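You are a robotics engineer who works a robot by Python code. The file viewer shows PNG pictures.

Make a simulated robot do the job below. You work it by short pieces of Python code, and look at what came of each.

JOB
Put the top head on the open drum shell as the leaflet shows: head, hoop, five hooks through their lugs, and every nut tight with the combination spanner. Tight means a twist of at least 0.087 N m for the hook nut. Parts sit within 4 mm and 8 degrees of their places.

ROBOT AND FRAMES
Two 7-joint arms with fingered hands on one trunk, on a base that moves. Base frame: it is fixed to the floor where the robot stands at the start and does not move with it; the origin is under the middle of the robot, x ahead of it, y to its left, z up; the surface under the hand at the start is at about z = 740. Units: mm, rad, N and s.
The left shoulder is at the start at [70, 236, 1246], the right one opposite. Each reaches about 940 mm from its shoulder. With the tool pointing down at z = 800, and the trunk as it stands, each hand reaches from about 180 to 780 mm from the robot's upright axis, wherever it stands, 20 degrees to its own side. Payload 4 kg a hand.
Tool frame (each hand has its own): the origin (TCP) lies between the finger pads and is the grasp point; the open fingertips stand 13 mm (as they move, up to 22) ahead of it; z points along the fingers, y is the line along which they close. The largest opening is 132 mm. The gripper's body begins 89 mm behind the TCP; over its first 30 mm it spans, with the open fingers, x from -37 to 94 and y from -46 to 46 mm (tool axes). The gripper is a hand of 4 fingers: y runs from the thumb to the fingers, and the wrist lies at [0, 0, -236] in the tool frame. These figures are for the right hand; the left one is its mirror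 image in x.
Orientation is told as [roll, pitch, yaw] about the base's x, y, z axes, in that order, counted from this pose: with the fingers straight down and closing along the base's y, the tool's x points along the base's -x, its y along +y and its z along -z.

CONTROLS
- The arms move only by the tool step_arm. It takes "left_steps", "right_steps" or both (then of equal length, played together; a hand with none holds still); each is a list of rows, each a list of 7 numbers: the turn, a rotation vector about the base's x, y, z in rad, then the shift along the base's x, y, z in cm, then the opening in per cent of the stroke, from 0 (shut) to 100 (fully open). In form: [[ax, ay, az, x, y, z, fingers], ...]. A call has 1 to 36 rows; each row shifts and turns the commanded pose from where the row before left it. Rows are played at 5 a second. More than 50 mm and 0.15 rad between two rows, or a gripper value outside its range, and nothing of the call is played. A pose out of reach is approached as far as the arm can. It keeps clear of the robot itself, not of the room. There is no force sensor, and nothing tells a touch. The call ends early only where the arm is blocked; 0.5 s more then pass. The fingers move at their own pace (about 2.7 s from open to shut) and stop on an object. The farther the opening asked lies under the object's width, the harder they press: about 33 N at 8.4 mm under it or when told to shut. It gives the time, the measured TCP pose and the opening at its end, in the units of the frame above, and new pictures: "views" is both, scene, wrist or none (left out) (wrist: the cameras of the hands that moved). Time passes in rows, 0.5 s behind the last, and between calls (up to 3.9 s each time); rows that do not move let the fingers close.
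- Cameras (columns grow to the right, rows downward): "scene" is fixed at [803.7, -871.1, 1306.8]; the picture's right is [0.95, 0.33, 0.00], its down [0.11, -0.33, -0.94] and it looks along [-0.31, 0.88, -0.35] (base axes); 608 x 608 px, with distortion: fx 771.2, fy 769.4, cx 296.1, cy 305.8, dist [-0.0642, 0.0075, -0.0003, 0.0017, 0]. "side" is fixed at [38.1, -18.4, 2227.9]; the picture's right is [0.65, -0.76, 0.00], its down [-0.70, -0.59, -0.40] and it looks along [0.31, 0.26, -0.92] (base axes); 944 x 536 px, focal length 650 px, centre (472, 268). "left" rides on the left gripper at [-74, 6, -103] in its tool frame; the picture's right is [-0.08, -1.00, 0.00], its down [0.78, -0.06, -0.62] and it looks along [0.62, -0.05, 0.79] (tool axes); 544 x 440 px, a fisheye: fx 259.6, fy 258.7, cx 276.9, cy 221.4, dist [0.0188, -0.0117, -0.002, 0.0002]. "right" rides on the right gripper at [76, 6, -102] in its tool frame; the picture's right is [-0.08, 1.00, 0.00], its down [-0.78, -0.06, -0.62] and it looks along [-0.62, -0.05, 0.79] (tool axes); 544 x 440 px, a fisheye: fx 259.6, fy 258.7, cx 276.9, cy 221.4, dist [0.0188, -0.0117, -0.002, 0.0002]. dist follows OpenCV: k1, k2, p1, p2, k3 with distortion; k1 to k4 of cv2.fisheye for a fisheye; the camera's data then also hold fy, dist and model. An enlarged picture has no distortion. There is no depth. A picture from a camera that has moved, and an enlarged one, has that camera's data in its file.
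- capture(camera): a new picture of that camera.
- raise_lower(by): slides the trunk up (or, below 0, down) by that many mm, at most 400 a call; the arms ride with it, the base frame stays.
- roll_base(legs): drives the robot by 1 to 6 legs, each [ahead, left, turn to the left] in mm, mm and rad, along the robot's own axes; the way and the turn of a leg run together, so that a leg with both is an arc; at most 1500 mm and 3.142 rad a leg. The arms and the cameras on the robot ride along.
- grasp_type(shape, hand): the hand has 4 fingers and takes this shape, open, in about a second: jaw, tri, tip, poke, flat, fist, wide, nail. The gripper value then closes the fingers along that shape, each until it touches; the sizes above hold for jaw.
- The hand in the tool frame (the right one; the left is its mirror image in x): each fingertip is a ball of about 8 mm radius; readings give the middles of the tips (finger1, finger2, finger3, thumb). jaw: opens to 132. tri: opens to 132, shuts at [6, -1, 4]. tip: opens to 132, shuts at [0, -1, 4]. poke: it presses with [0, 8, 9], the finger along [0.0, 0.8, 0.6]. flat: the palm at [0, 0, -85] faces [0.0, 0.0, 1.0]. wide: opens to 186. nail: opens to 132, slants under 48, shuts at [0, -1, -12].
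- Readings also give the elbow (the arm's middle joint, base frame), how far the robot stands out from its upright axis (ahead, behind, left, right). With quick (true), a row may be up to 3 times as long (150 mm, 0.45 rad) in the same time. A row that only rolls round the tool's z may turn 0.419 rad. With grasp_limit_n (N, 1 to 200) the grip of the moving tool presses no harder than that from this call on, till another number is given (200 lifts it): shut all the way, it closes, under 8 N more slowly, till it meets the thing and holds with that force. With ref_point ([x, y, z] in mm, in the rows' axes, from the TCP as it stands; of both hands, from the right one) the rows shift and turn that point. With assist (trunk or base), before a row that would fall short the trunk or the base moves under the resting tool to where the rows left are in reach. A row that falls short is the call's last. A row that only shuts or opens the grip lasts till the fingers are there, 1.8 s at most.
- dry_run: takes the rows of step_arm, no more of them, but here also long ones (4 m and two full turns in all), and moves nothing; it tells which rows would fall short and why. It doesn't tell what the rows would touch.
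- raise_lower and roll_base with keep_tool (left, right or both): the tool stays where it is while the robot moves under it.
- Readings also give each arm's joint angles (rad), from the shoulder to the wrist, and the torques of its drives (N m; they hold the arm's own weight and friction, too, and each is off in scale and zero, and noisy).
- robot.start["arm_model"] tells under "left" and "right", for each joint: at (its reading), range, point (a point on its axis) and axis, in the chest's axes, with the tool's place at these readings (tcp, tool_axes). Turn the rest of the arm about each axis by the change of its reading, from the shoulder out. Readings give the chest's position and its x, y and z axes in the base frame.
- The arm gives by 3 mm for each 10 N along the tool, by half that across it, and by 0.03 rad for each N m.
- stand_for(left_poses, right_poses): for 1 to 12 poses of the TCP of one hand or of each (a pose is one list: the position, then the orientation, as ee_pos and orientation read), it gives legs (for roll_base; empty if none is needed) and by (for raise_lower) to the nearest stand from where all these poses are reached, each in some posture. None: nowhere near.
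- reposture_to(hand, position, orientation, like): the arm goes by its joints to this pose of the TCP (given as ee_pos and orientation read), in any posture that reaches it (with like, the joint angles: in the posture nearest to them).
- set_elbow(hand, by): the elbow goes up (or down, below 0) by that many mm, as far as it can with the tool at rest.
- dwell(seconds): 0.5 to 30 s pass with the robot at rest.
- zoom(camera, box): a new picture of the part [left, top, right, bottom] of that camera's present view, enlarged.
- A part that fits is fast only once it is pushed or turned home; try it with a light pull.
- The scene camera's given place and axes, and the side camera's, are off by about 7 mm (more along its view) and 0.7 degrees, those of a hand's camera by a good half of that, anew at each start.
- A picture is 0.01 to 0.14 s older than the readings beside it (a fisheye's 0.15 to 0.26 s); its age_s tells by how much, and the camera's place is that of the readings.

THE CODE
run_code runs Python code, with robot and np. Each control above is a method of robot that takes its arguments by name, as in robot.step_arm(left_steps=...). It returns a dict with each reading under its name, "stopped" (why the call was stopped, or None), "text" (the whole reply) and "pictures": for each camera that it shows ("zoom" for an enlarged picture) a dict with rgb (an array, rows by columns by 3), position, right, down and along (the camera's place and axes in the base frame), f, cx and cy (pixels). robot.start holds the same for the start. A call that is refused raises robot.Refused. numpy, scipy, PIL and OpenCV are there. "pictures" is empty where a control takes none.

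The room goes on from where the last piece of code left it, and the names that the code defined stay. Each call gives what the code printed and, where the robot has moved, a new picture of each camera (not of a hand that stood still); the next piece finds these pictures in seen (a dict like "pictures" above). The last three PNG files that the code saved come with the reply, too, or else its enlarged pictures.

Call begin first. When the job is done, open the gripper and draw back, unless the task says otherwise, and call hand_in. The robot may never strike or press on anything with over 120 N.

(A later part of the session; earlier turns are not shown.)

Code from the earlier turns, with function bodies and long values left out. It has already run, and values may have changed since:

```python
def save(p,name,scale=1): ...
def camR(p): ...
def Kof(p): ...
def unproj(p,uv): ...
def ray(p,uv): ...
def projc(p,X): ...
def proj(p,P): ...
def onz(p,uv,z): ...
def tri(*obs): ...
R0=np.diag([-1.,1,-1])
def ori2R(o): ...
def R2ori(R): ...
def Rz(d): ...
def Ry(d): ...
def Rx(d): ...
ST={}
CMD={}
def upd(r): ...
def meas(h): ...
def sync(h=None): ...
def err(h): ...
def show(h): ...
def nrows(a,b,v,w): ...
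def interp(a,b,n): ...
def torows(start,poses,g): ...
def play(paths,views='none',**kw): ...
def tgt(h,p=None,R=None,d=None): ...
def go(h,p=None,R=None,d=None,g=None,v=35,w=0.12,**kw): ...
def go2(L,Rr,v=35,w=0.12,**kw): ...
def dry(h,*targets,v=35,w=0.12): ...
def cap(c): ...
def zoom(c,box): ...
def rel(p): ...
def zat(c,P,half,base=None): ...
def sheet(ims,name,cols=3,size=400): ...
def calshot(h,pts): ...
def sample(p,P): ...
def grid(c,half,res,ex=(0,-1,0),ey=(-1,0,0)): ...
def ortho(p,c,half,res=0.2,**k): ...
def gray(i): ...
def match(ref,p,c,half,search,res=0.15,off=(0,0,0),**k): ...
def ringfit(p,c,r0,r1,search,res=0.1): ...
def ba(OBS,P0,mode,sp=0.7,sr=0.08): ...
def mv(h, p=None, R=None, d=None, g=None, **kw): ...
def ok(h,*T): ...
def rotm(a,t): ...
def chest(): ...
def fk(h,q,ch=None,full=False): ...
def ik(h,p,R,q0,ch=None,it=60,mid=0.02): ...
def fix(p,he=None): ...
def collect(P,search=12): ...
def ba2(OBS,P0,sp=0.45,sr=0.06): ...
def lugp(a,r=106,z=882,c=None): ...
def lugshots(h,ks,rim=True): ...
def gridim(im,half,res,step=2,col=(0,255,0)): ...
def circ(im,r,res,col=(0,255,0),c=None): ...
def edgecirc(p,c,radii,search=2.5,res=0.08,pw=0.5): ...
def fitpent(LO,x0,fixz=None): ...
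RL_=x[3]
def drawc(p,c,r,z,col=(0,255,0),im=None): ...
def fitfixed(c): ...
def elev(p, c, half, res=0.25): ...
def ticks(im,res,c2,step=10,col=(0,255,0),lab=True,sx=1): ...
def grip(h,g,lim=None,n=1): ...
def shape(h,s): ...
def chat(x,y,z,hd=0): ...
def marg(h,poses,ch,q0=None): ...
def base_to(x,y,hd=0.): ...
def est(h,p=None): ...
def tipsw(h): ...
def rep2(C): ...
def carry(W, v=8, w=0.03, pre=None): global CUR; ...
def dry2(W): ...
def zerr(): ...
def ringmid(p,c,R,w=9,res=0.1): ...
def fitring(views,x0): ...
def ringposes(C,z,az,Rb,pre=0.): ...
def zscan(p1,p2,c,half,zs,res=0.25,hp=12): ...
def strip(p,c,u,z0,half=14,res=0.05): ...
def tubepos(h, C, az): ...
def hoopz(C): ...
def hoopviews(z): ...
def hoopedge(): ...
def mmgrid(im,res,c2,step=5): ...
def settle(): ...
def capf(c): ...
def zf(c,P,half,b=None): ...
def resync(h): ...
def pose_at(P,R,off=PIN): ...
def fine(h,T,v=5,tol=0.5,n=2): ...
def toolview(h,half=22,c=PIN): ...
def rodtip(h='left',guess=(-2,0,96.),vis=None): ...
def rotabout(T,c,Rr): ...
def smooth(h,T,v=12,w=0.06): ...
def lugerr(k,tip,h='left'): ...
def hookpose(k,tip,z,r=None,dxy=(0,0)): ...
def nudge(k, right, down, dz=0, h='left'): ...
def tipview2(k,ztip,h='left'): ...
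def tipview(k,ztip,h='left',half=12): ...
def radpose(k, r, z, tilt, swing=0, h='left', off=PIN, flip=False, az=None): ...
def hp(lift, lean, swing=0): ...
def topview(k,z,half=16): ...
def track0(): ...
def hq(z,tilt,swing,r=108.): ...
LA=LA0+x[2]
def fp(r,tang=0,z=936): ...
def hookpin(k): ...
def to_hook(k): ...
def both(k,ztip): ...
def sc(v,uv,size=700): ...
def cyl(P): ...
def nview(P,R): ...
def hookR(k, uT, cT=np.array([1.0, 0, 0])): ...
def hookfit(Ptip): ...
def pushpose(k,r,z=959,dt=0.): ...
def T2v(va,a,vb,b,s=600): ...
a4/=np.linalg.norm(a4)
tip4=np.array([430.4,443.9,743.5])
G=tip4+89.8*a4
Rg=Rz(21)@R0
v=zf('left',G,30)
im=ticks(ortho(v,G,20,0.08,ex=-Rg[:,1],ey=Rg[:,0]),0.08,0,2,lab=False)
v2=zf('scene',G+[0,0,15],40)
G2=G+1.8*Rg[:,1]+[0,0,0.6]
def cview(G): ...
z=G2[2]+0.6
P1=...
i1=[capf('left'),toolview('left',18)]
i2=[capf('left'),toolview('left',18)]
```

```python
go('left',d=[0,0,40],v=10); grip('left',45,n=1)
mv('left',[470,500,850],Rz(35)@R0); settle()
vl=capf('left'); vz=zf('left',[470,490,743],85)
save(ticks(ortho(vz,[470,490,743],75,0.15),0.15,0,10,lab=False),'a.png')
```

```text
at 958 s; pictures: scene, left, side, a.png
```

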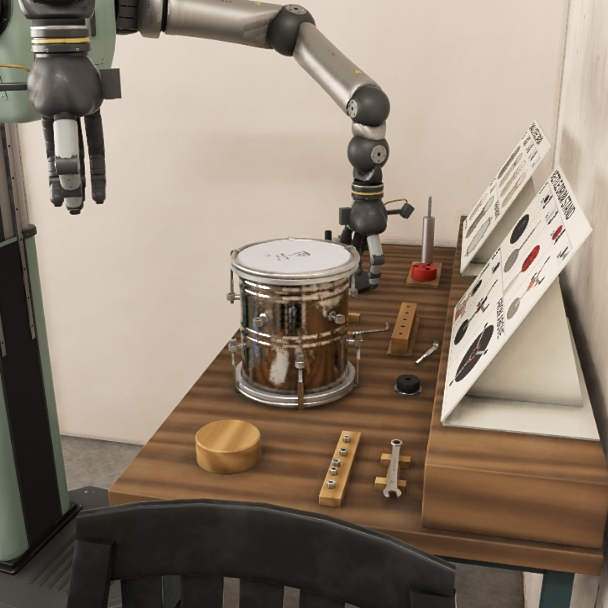

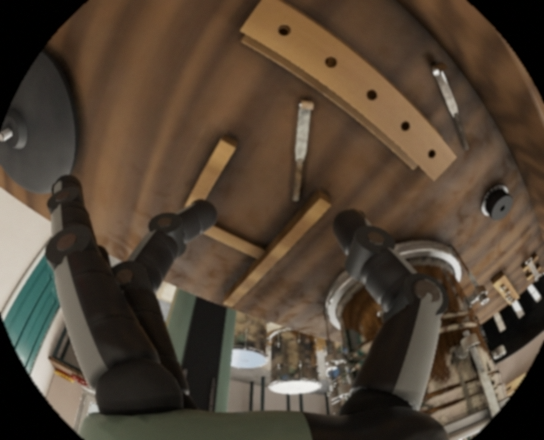

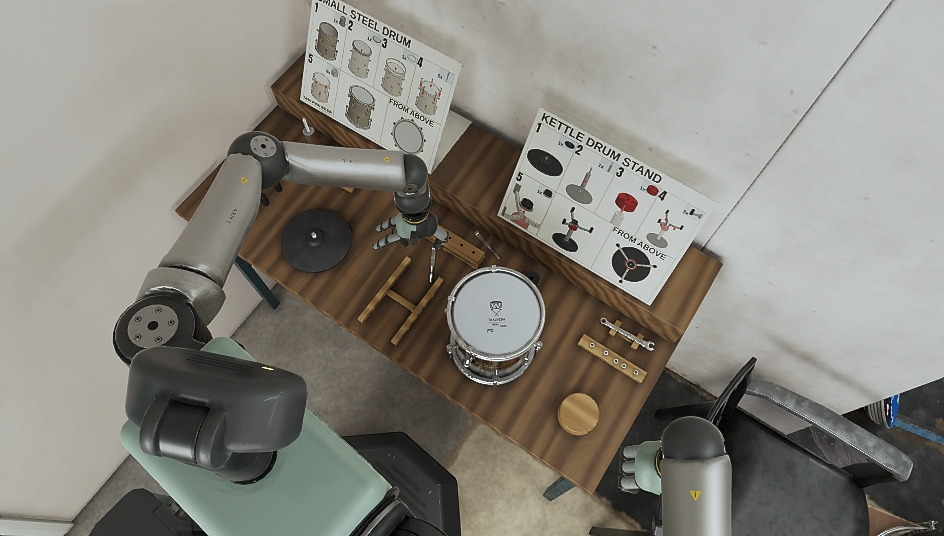

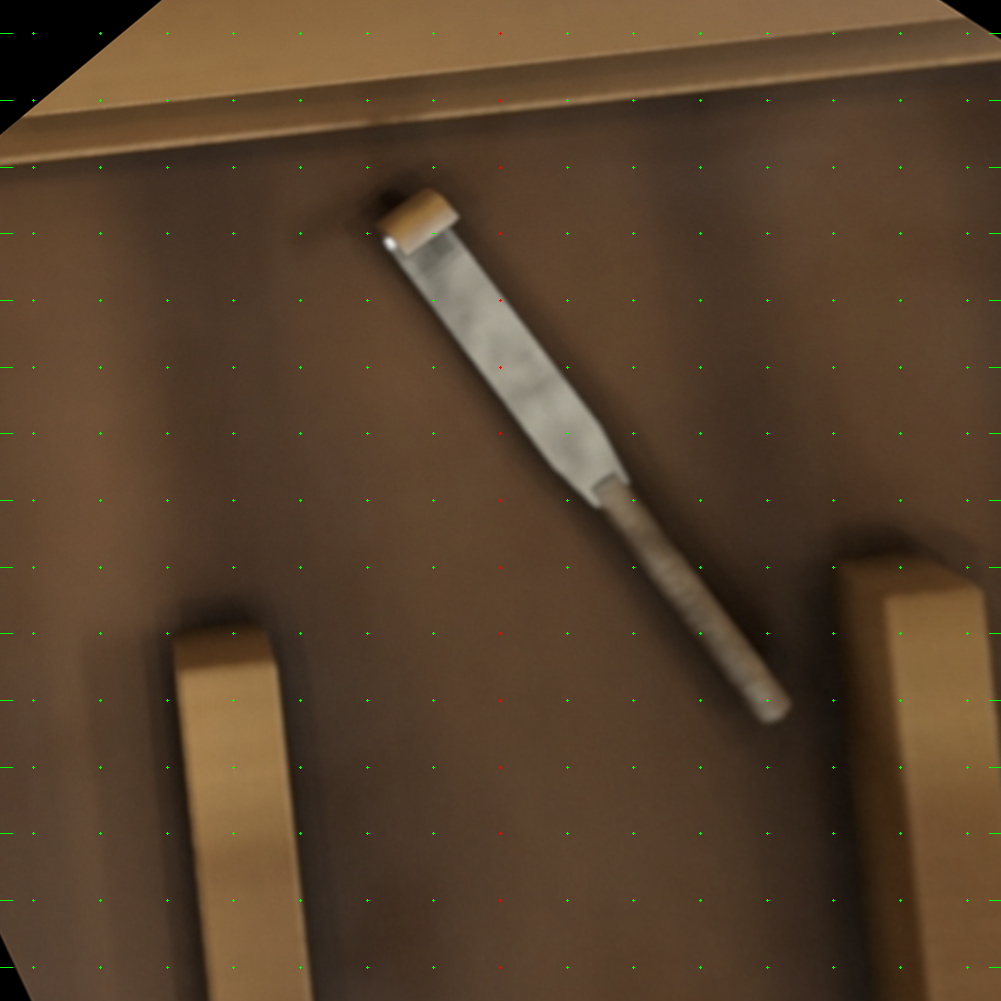

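```python
shape('left','nail'); grip('left',12.5,n=2)
Gr=np.array([467.1,470.0,743.3]); Rr_=Rz(27)@R0@Rx(-2.5); NP=np.array([0,-0.6,-5.0])
mv('left',*pose_at(Gr+[0,0,60],Rr_,NP)); resync('left'); print(fine('left',pose_at(Gr+[0,0,22],Rr_,NP),v=10))
v=zf('left',Gr,30); im=ticks(ortho(v,Gr,20,0.08,ex=-Rr_[:,1],ey=Rr_[:,0]),0.08,0,2,lab=False)
print(tipsw('left'))
vs=zf('side',[430,520,750],90)
sheet([im,capf('left'),vs],'a.png',3,600)
```

```text
[-0.785 -0.57  -0.609]
[[441.354 569.324 774.484]
 [459.129 483.862 771.306]
 [399.765 548.748 774.676]
 [473.781 454.056 770.847]]
at 968 s; pictures: scene, left, side, a.png
```

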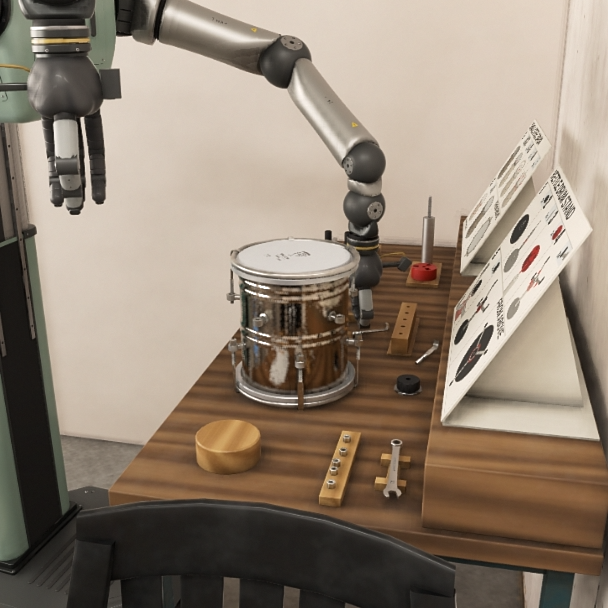

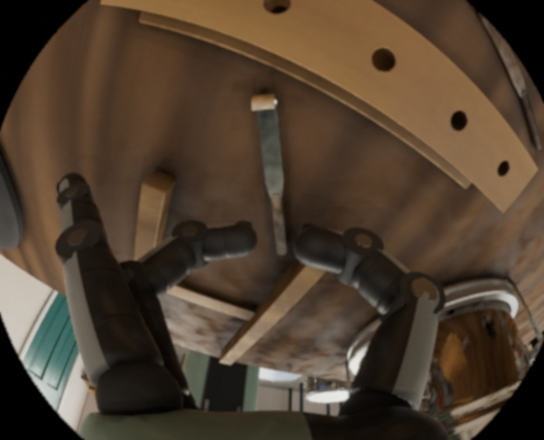

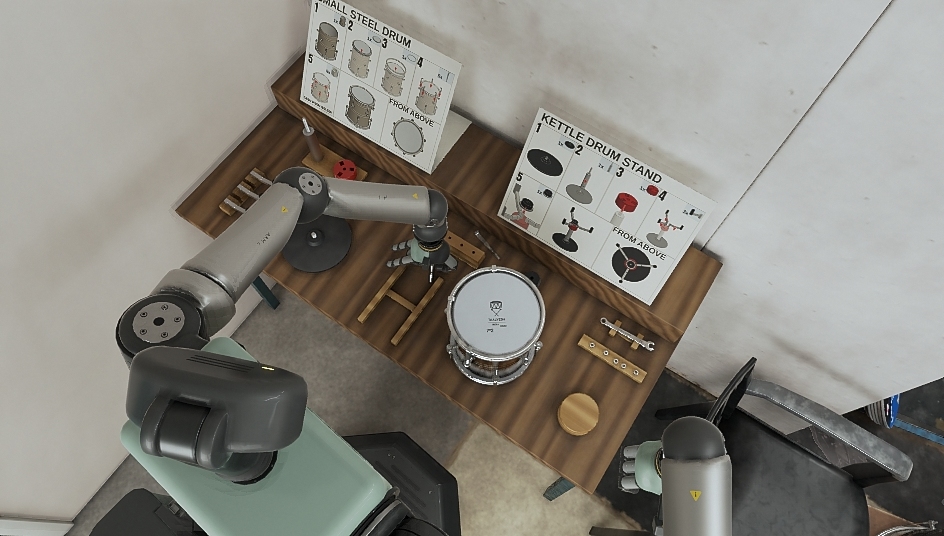

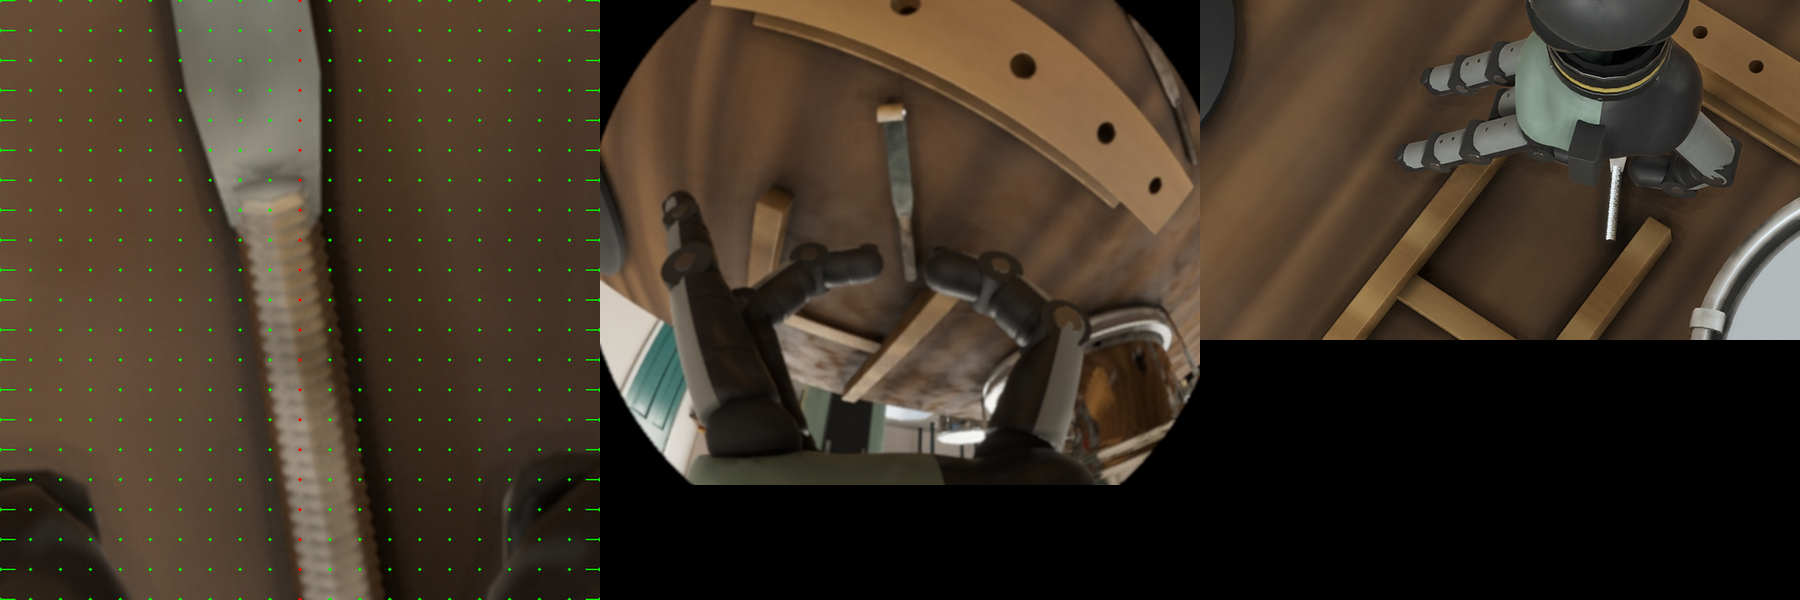

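```python
Gr2=Gr-2.0*np.array([np.cos(np.radians(36)),np.sin(np.radians(36)),0])+0.4*Rr_[:,1]
print(fine('left',pose_at(Gr2+[0,0,5],Rr_,NP),v=5))
go('left',d=[0,0,-5.8],v=1.5); settle(); print(est('left')[0],err('left'))
va=toolview('left',20,c=[0,0,-5])
grip('left',0,lim=5,n=3); print(ST['left_grip_width'],ST['left_fingertips'])
vb=toolview('left',20,c=[0,0,-5])
go('left',d=[0,0,12],v=4); print(ST['left_grip_width'],ST['left_fingertips'])
vc=toolview('left',20,c=[0,0,-5]); vd=zf('scene',Gr+[15,10,10],55)
sheet([va,vb,vc,vd],'a.png',4,480)
```

```text
[0.552 0.49  0.652]
[465.681 470.099 738.301] (array([ 0.971, -0.209,  1.252]), array([ 0.072, -0.221,  0.215]))
0.1 [[-23.4, 93.5, -3.4], [-1.0, 5.8, -11.6], [22.8, 97.5, -7.7], [-0.7, -11.4, -13.0]]
0.1 [[-22.5, 86.0, -0.7], [-1.0, 5.8, -11.6], [23.2, 92.8, -4.0], [-0.7, -11.4, -13.0]]
at 977 s; pictures: scene, left, side, a.png
```

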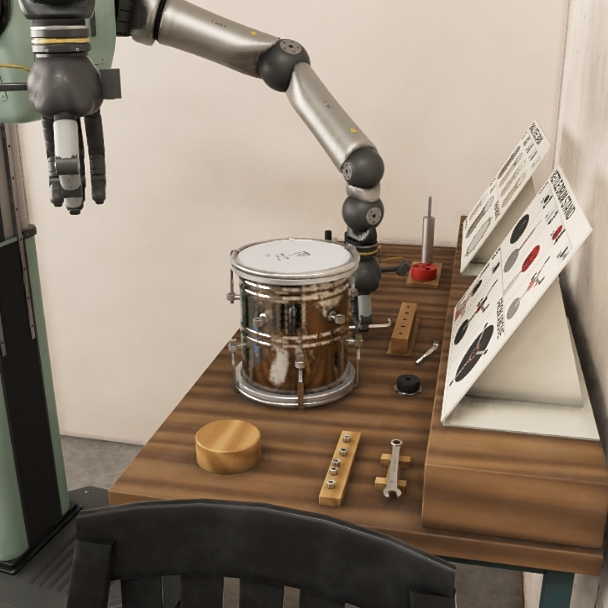

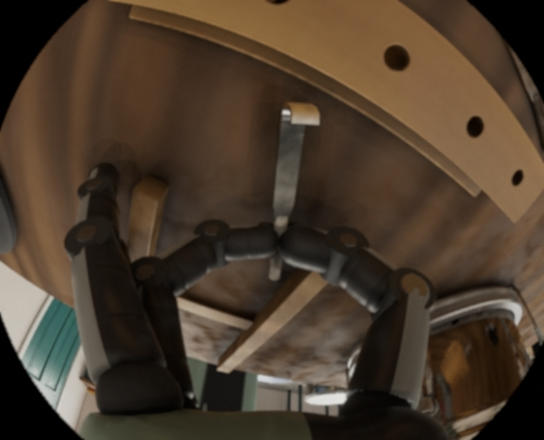

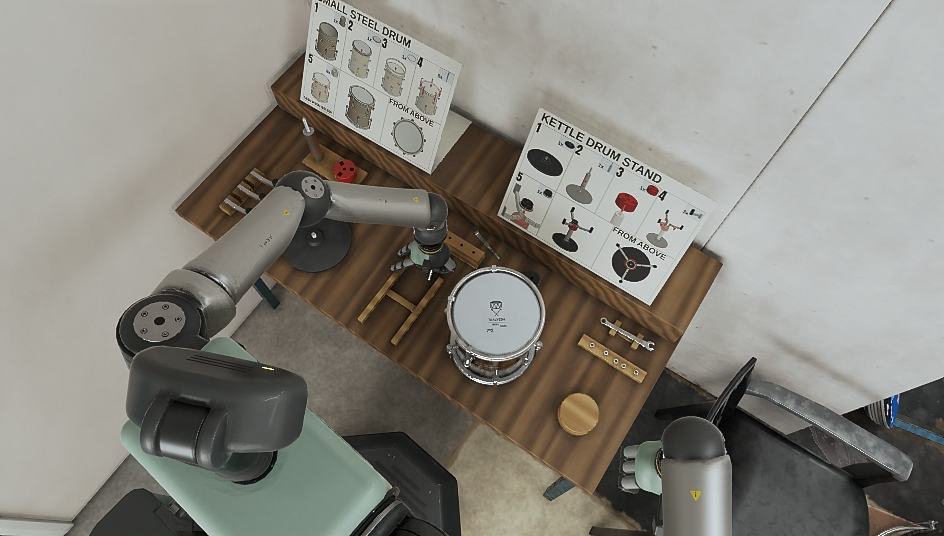

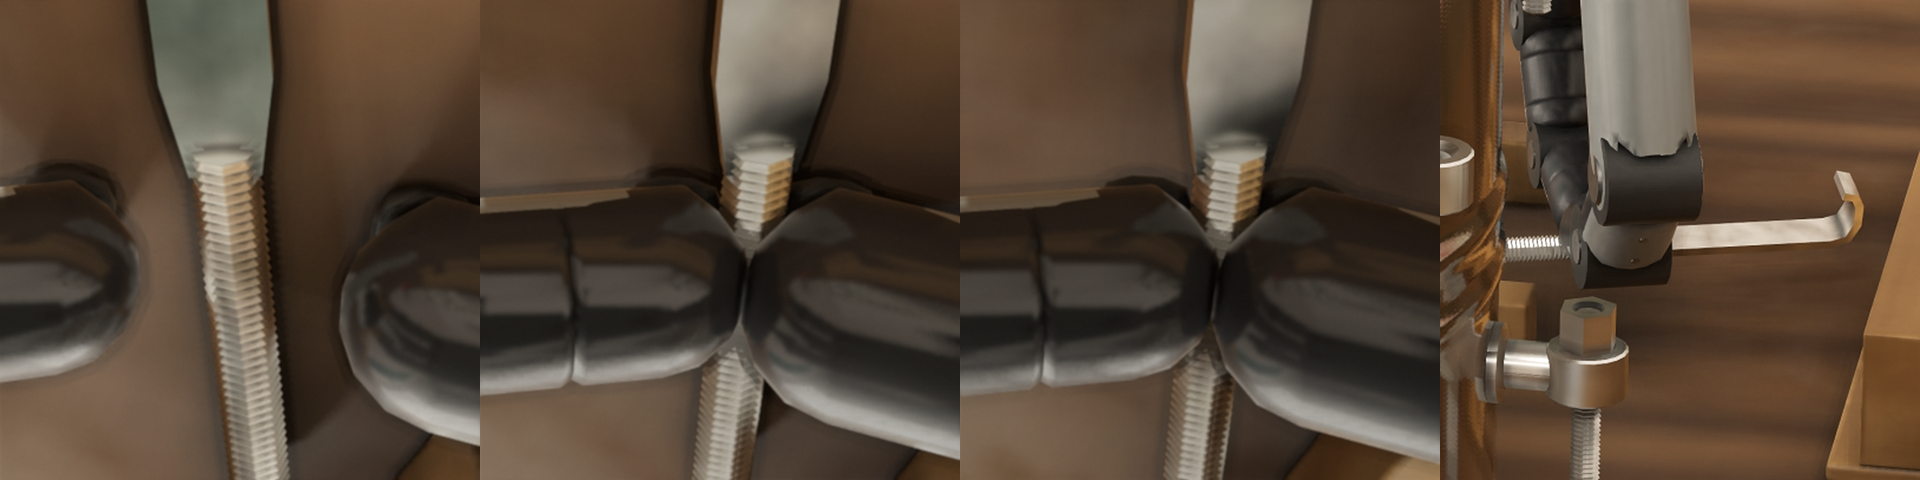

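```python
p,R=CMD['left']
play({'left':[(p+[0,0,6*(i%2)],R) for i in range(1,9)]})
play({'left':[(p+[3*((i%2)*2-1)-3,3*((i//2%2)*2-1),6],R) for i in range(1,9)]+[(p+[0,0,6],R)]})
upd(robot.dwell(seconds=10)); ve=toolview('left',20,c=[0,0,-5]); vf=capf('left'); print(ST['left_grip_width'])
sheet([vc,ve,vf],'a.png',3,480)
def horiz(azto,h='left',camup=True):
    z=Rz(azto)@np.array([1.,0,0]); x=np.array([0,0,-1.]) if (h=='left')==camup else np.array([0,0,1.])
    return np.c_[x,np.cross(z,x),z]
q0=ST['left_joint angles']
def seq(A,B,n=4): return interp(A,B,n)
for az in (-30,-15,0,15,30):
    Tb=pose_at([540.3,556,798],horiz(az),NP); Ta=(Tb[0]+[0,0,60],Tb[1])
    print('block',az,[round(float(marg('left',seq(CMD['left'],Ta)+[Tb],chat(-113,250,z),q0)),2) for z in (1349,1250,1150)])
for az in (58,65):
  Tb=pose_at(lugp(LA[1],RL_,900),horiz(az),NP); Ta=(Tb[0]+[0,0,60],Tb[1])
  for bx in (-150,-250,-350):
    print('lug1',az,bx,[round(float(marg('left',seq((np.array([300,100,1000.]),R0),Ta)+[Tb],chat(bx,by,1250),q0)),2) for by in (-450,-350,-250,-150,-50)])
```

```text
0.1
block -30 [-1.75, -0.21, -0.86]
block -15 [-1.21, -1.02, -1.6]
block 0 [-0.38, -1.62, -2.4]
block 15 [-1.73, -0.98, 0.03]
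block 30 [0.05, 0.23, -3.88]
lug1 58 -150 [-0.06, -4.78, -4.65, -4.07, -4.51]
lug1 58 -250 [0.18, -0.12, -3.29, -3.6, -2.11]
lug1 58 -350 [0.28, 0.25, 0.01, -0.1, -0.4]
lug1 65 -150 [0.01, -4.48, -4.54, -4.12, -3.68]
lug1 65 -250 [0.17, -0.61, -3.17, -3.41, -1.03]
lug1 65 -350 [0.31, 0.23, -0.1, -0.24, -1.36]
at 992 s; pictures: scene, left, side, a.png
```

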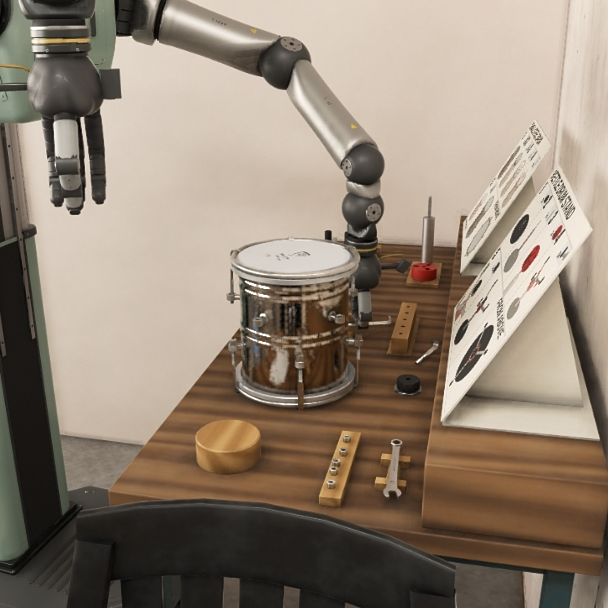

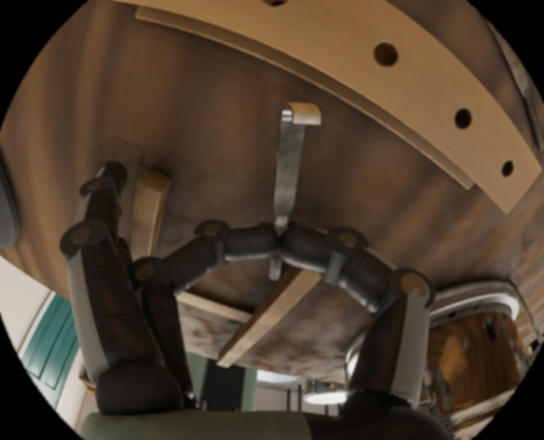

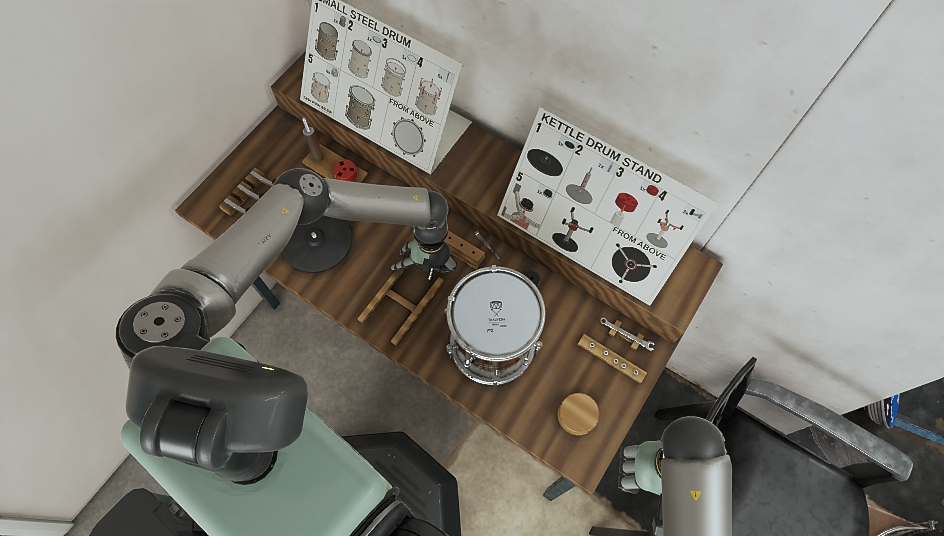

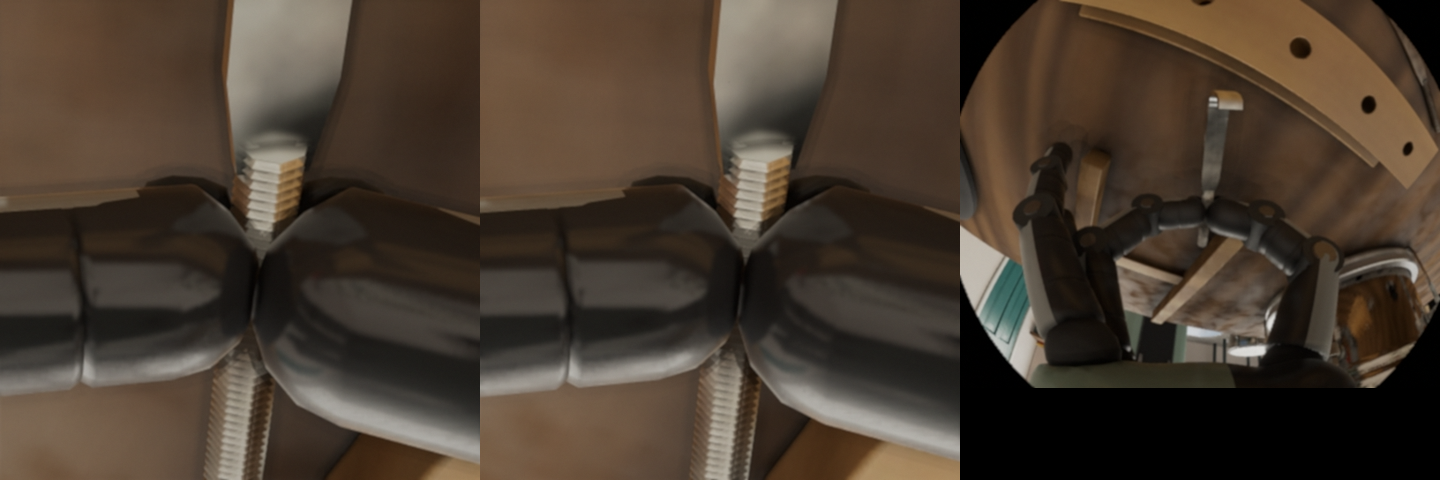

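```python
smooth('left',tgt('left',[475,520,850]),v=12)
r=upd(robot.raise_lower(by=-100,keep_tool='both')); print(r['stopped'],ST['chest position'],ST['left_grip_width']); sync()
HOLE=np.array([540.3,556,778.])
def tiltdown(R,deg): return R@Ry(deg)
Rb=horiz(28); print((Rb@Ry(4))[:,2])
Rb=Rb@Ry(4)
Ta=pose_at(HOLE+[0,0,75],Rb,NP); Tb=pose_at(HOLE+[0,0,20],Rb,NP)
print(ok('left',Ta,Tb)); print(dry('left',Ta,Tb))
```

```text
None [-105.1, 249.5, 1349.1] 0.1
[ 0.881  0.468 -0.07 ]
True
every row is in reach
left fingertips at the last pose, as now bent (base frame): [[509.0, 633.0, 821.0], [531.0, 559.0, 799.0], [497.0, 638.0, 776.0], [538.0, 544.0, 799.0]]
at 996 s; pictures: scene, left, side
```

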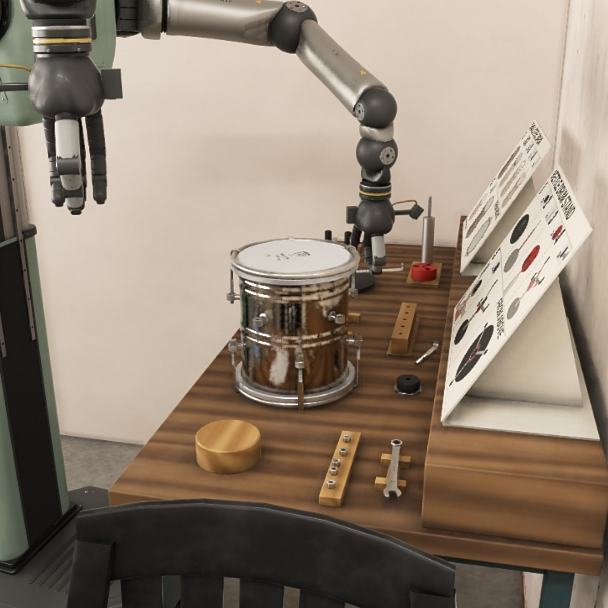

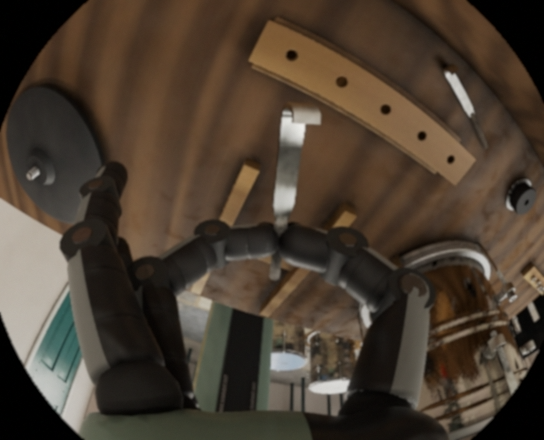

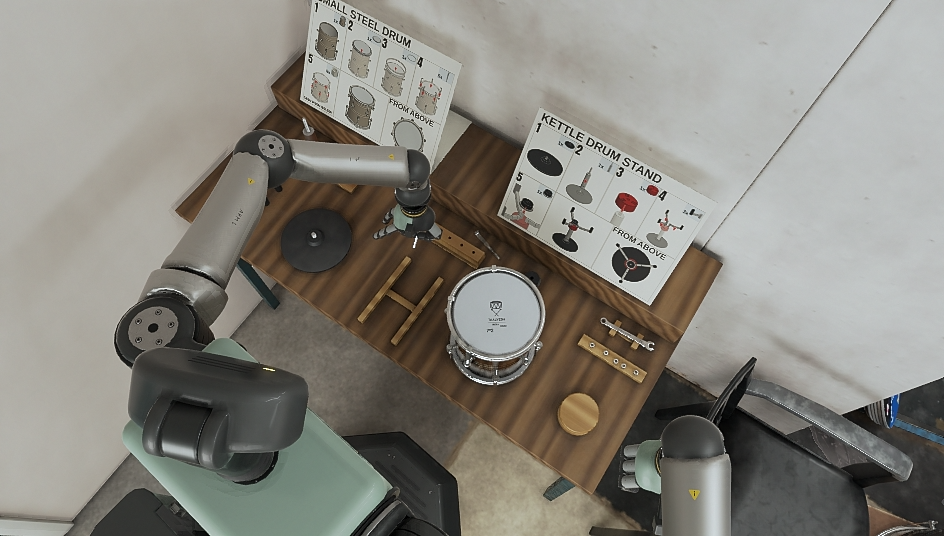

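```python
print(r['text'][:600])
smooth('left',Ta,v=12,w=0.07); print(ST['left_grip_width']); show('left'); print(ST['left_elbow'] if 'left_elbow' in ST else [k for k in ST if 'elbow' in k])
t,R=est('left'); tg=t+R@np.array([34,-0.6,-5])
v1=zf('left',tg,30); v2=zf('scene',tg+[0,0,20],70)
sheet([v1,v2],'a.png',2,700)
```

```text
time_s: 995.5
left_ee_pos: [475.8, 519.7, 849.6]
left_orientation: [0.045, 0.001, 0.472]
left_grip_width: 0.1
left_shape: nail
left_fingertips: [[-23.3, 82.2, 1.9], [-1.0, 5.8, -11.6], [23.4, 90.8, -2.6], [-0.3, -10.8, -11.8]]
left_joint angles: [1.478, 0.536, -2.054, 1.253, -1.08, 0.066, -1.913]
left_joint torques: [21.16, 0.24, 7.16, -1.48, -0.33, 0.11, -0.19]
left_elbow: [269.9, 640.9, 1301.7]
right_ee_pos: [305.7, -170.8, 1134.2]
right_orientation: [-0.002, 0.002, 0.513]
right_grip_width: 25.3
right_shape: jaw
right_fingertips: [[23.0, 21.5, 6.4], [0.0, 20.8, 6.0], [-23.2, 20.9, 5.5], [0.4
0.1
left pos [544.4 559.2 854.2] ori [  3.782 -85.944  24.293] w 0.1 err [-0.022  0.329  1.549] [0.214 0.168 0.066] q [ 1.173  0.283 -2.473  1.215 -0.527 -1.578 -1.555]
[262.7, 567.0, 1194.7]
at 1003 s; pictures: scene, left, side, a.png
```

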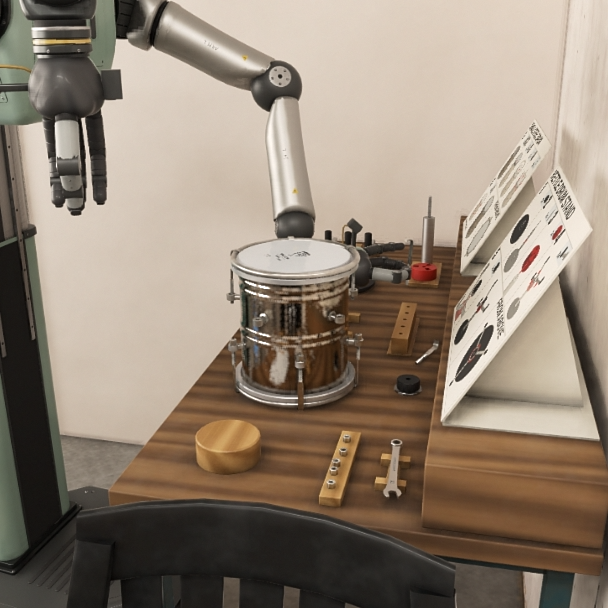

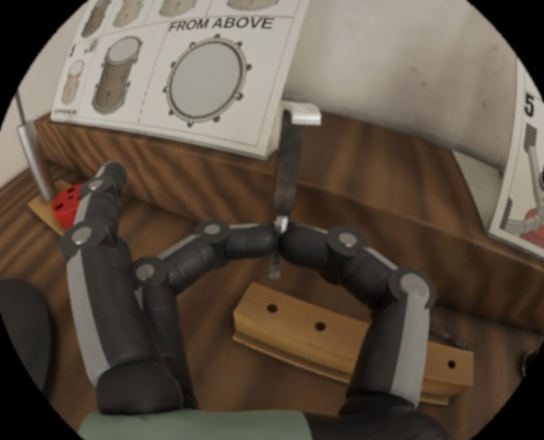

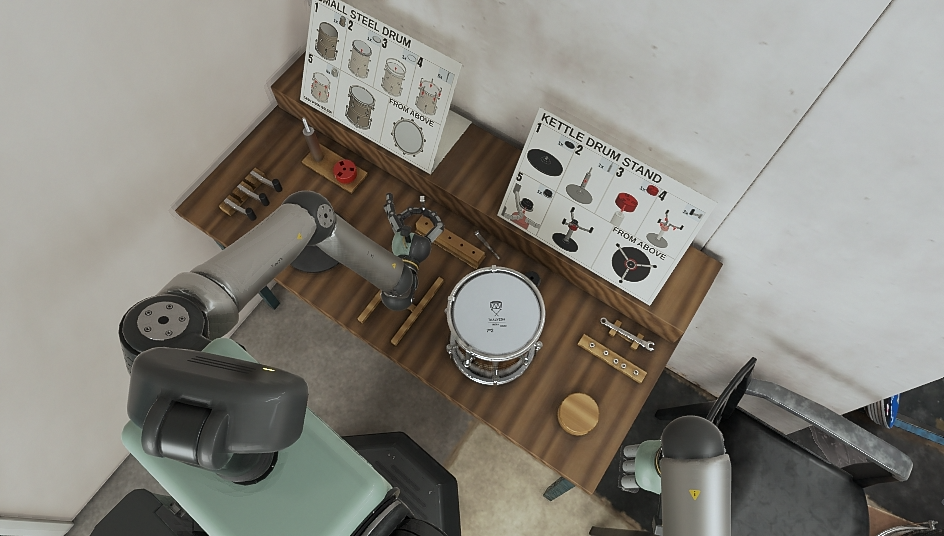

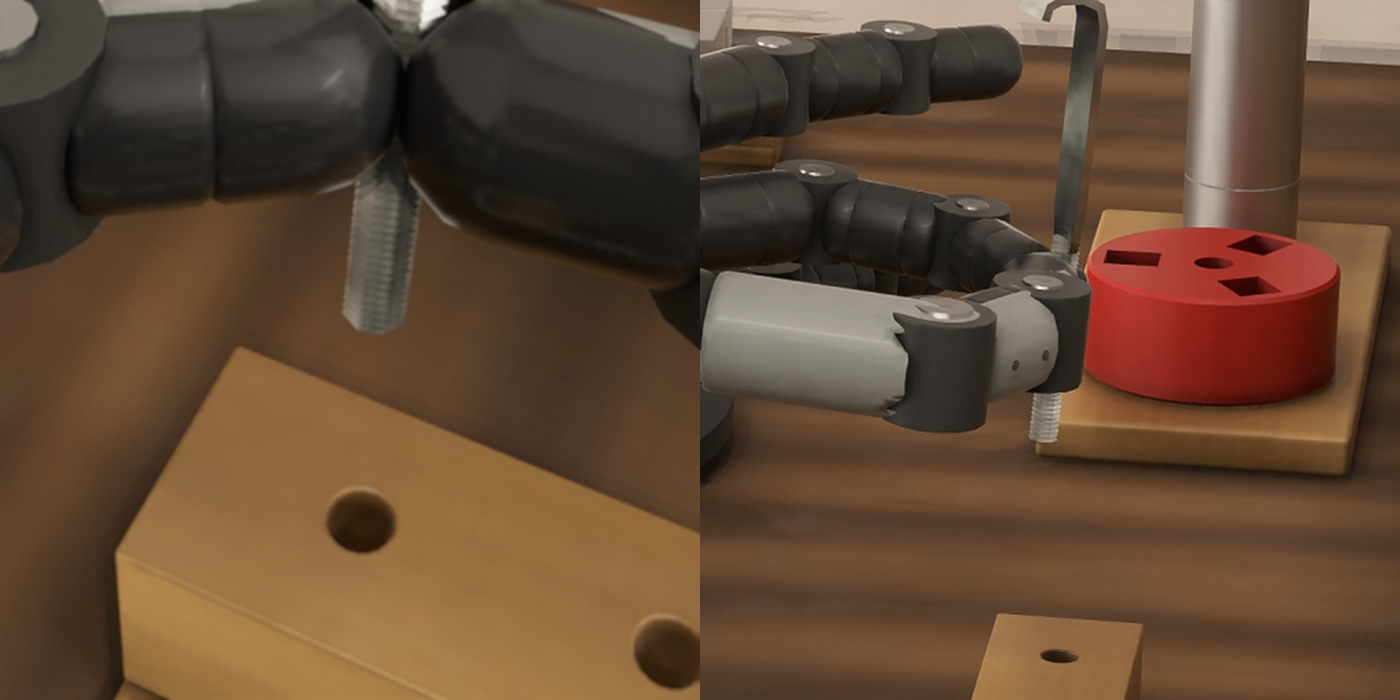

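```python
Pt,e=tri((v1,sc(v1,(373,321))),(v2,sc(v2,(344,439)))); Ph,e2=tri((v1,sc(v1,(361,519))),(v2,sc(v2,(359,656)))); print(Pt,e,Ph,e2)
t,R=est('left'); tipB=R.T@(Pt-t); print(tipB)
resync('left'); smooth('left',tgt('left',d=Ph-Pt+[0,0,4]),v=6)
def holeview(Ph):
    v1=zf('left',Ph+[0,0,3],14); v2=zf('scene',Ph+[0,0,3],16); return v1,v2
v1,v2=holeview(Ph); sheet([v1,v2],'a.png',2,600)
```

```text
[538.232 553.432 821.394] [0.25, 0.25] [543.636 554.162 775.718] [0.99, 0.99]
[32.603 -2.127 -5.804]
at 1006 s; pictures: scene, left, side, a.png
```

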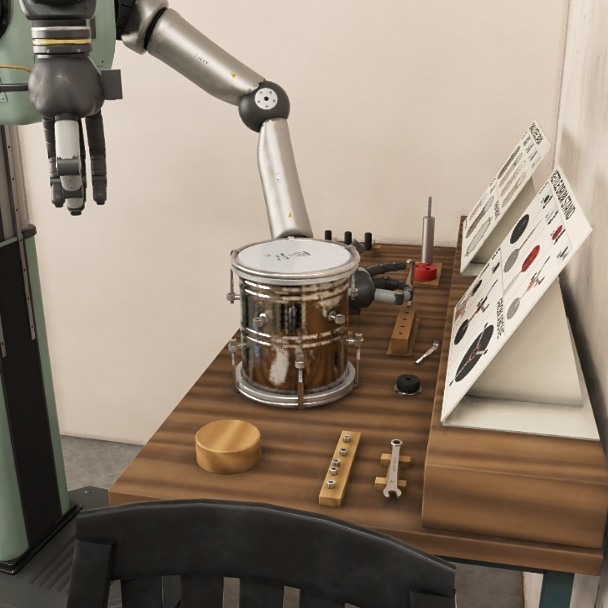

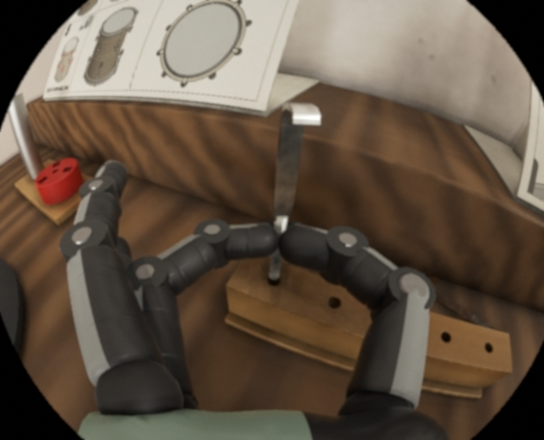

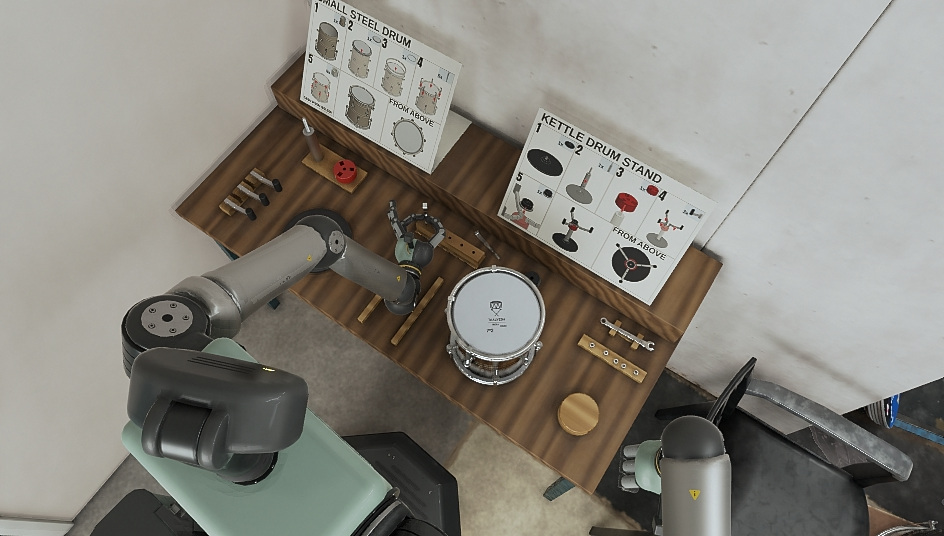

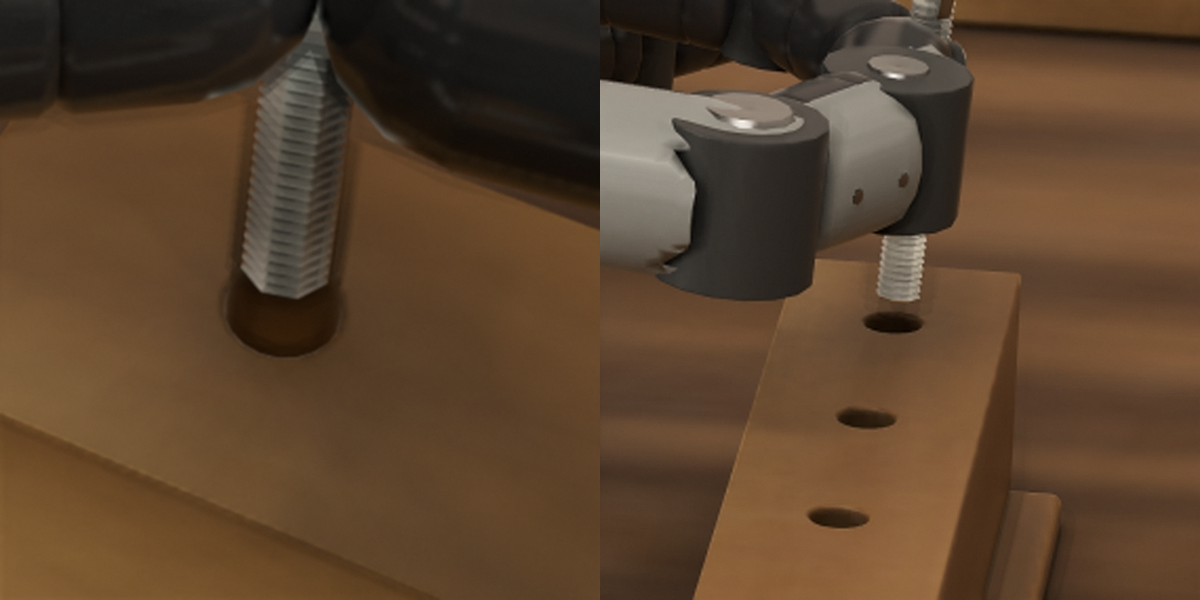

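```python
f=Rz(28)@np.array([1.,0,0])
go('left',d=-0.5*f+[0,0,-2],v=1); go('left',d=-0.7*f+[0,0,-14.5],v=2.5)
v1,v2=holeview(Ph); print(est('left')[0],err('left'))
sheet([v1,v2],'a.png',2,600)
```

```text
[547.74  557.944 795.575] (array([-1.362, -1.137,  0.553]), array([-0.036,  0.109, -0.   ]))
at 1009 s; pictures: scene, left, side, a.png
```

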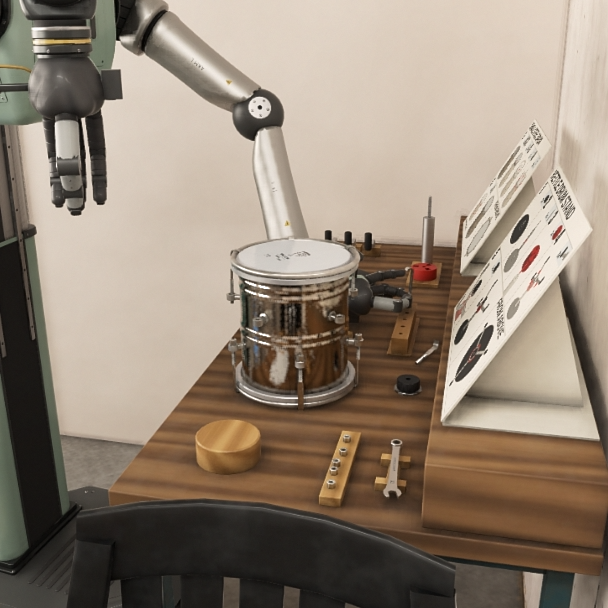

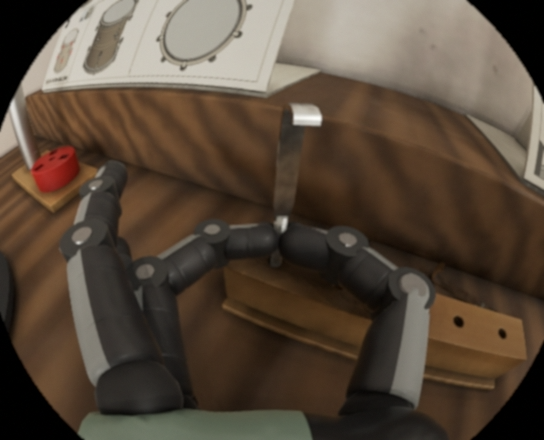

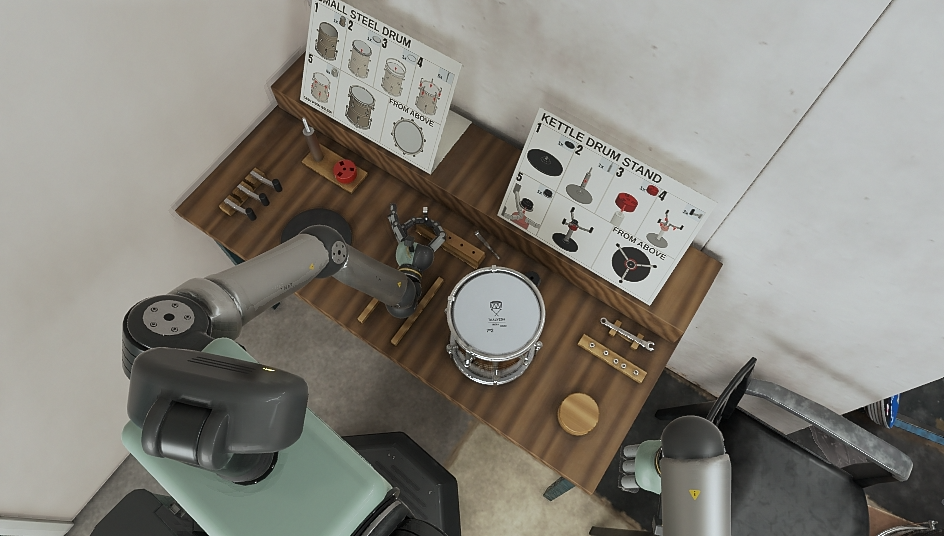

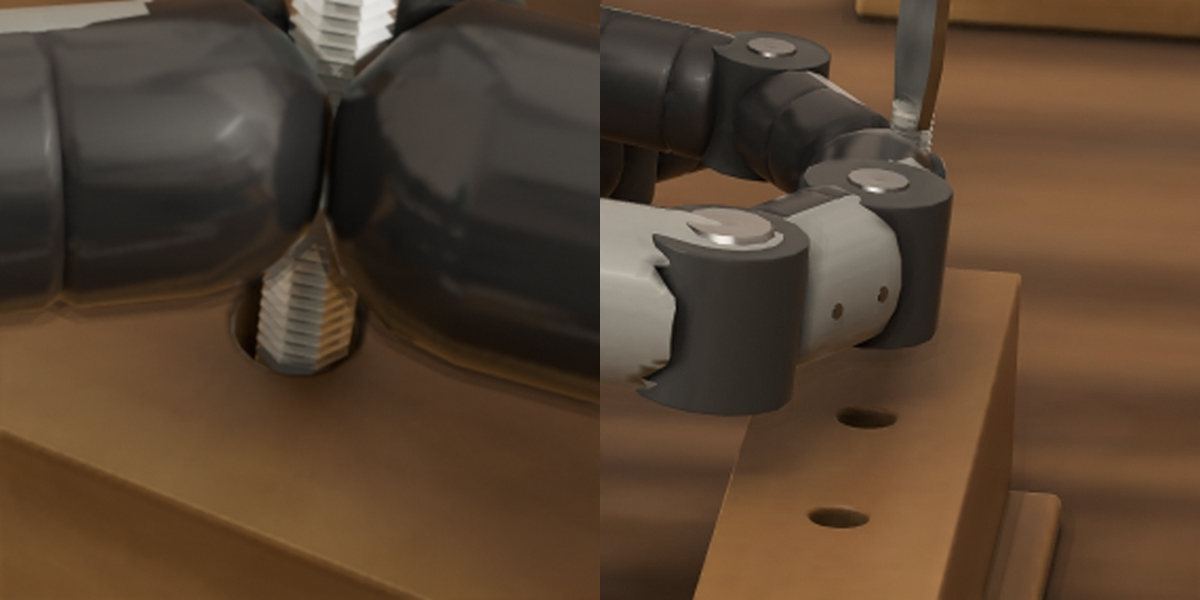

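```python
grip('left',20,n=2)
go('left',d=-30*f+[0,0,12],v=8); go('left',d=-20*f+[0,0,90],v=25)
Rv=Rz(50)@R0
go('left',[535,550,930],Rv,v=30,w=0.12)
shape('left','tip'); grip('left',15,n=1)
mv('left',[538,550,870],Rv); settle()
P=np.array([540,550,837.])
v=zf('left',P,25); v2=zf('scene',P,25)
sheet([ticks(ortho(v,P,16,0.06),0.06,0,2,lab=False),ticks(elev(v2,P,20,0.08),0.08,837,5)],'a.png',2,600)
```

```text
at 1023 s; pictures: scene, left, side, a.png
```

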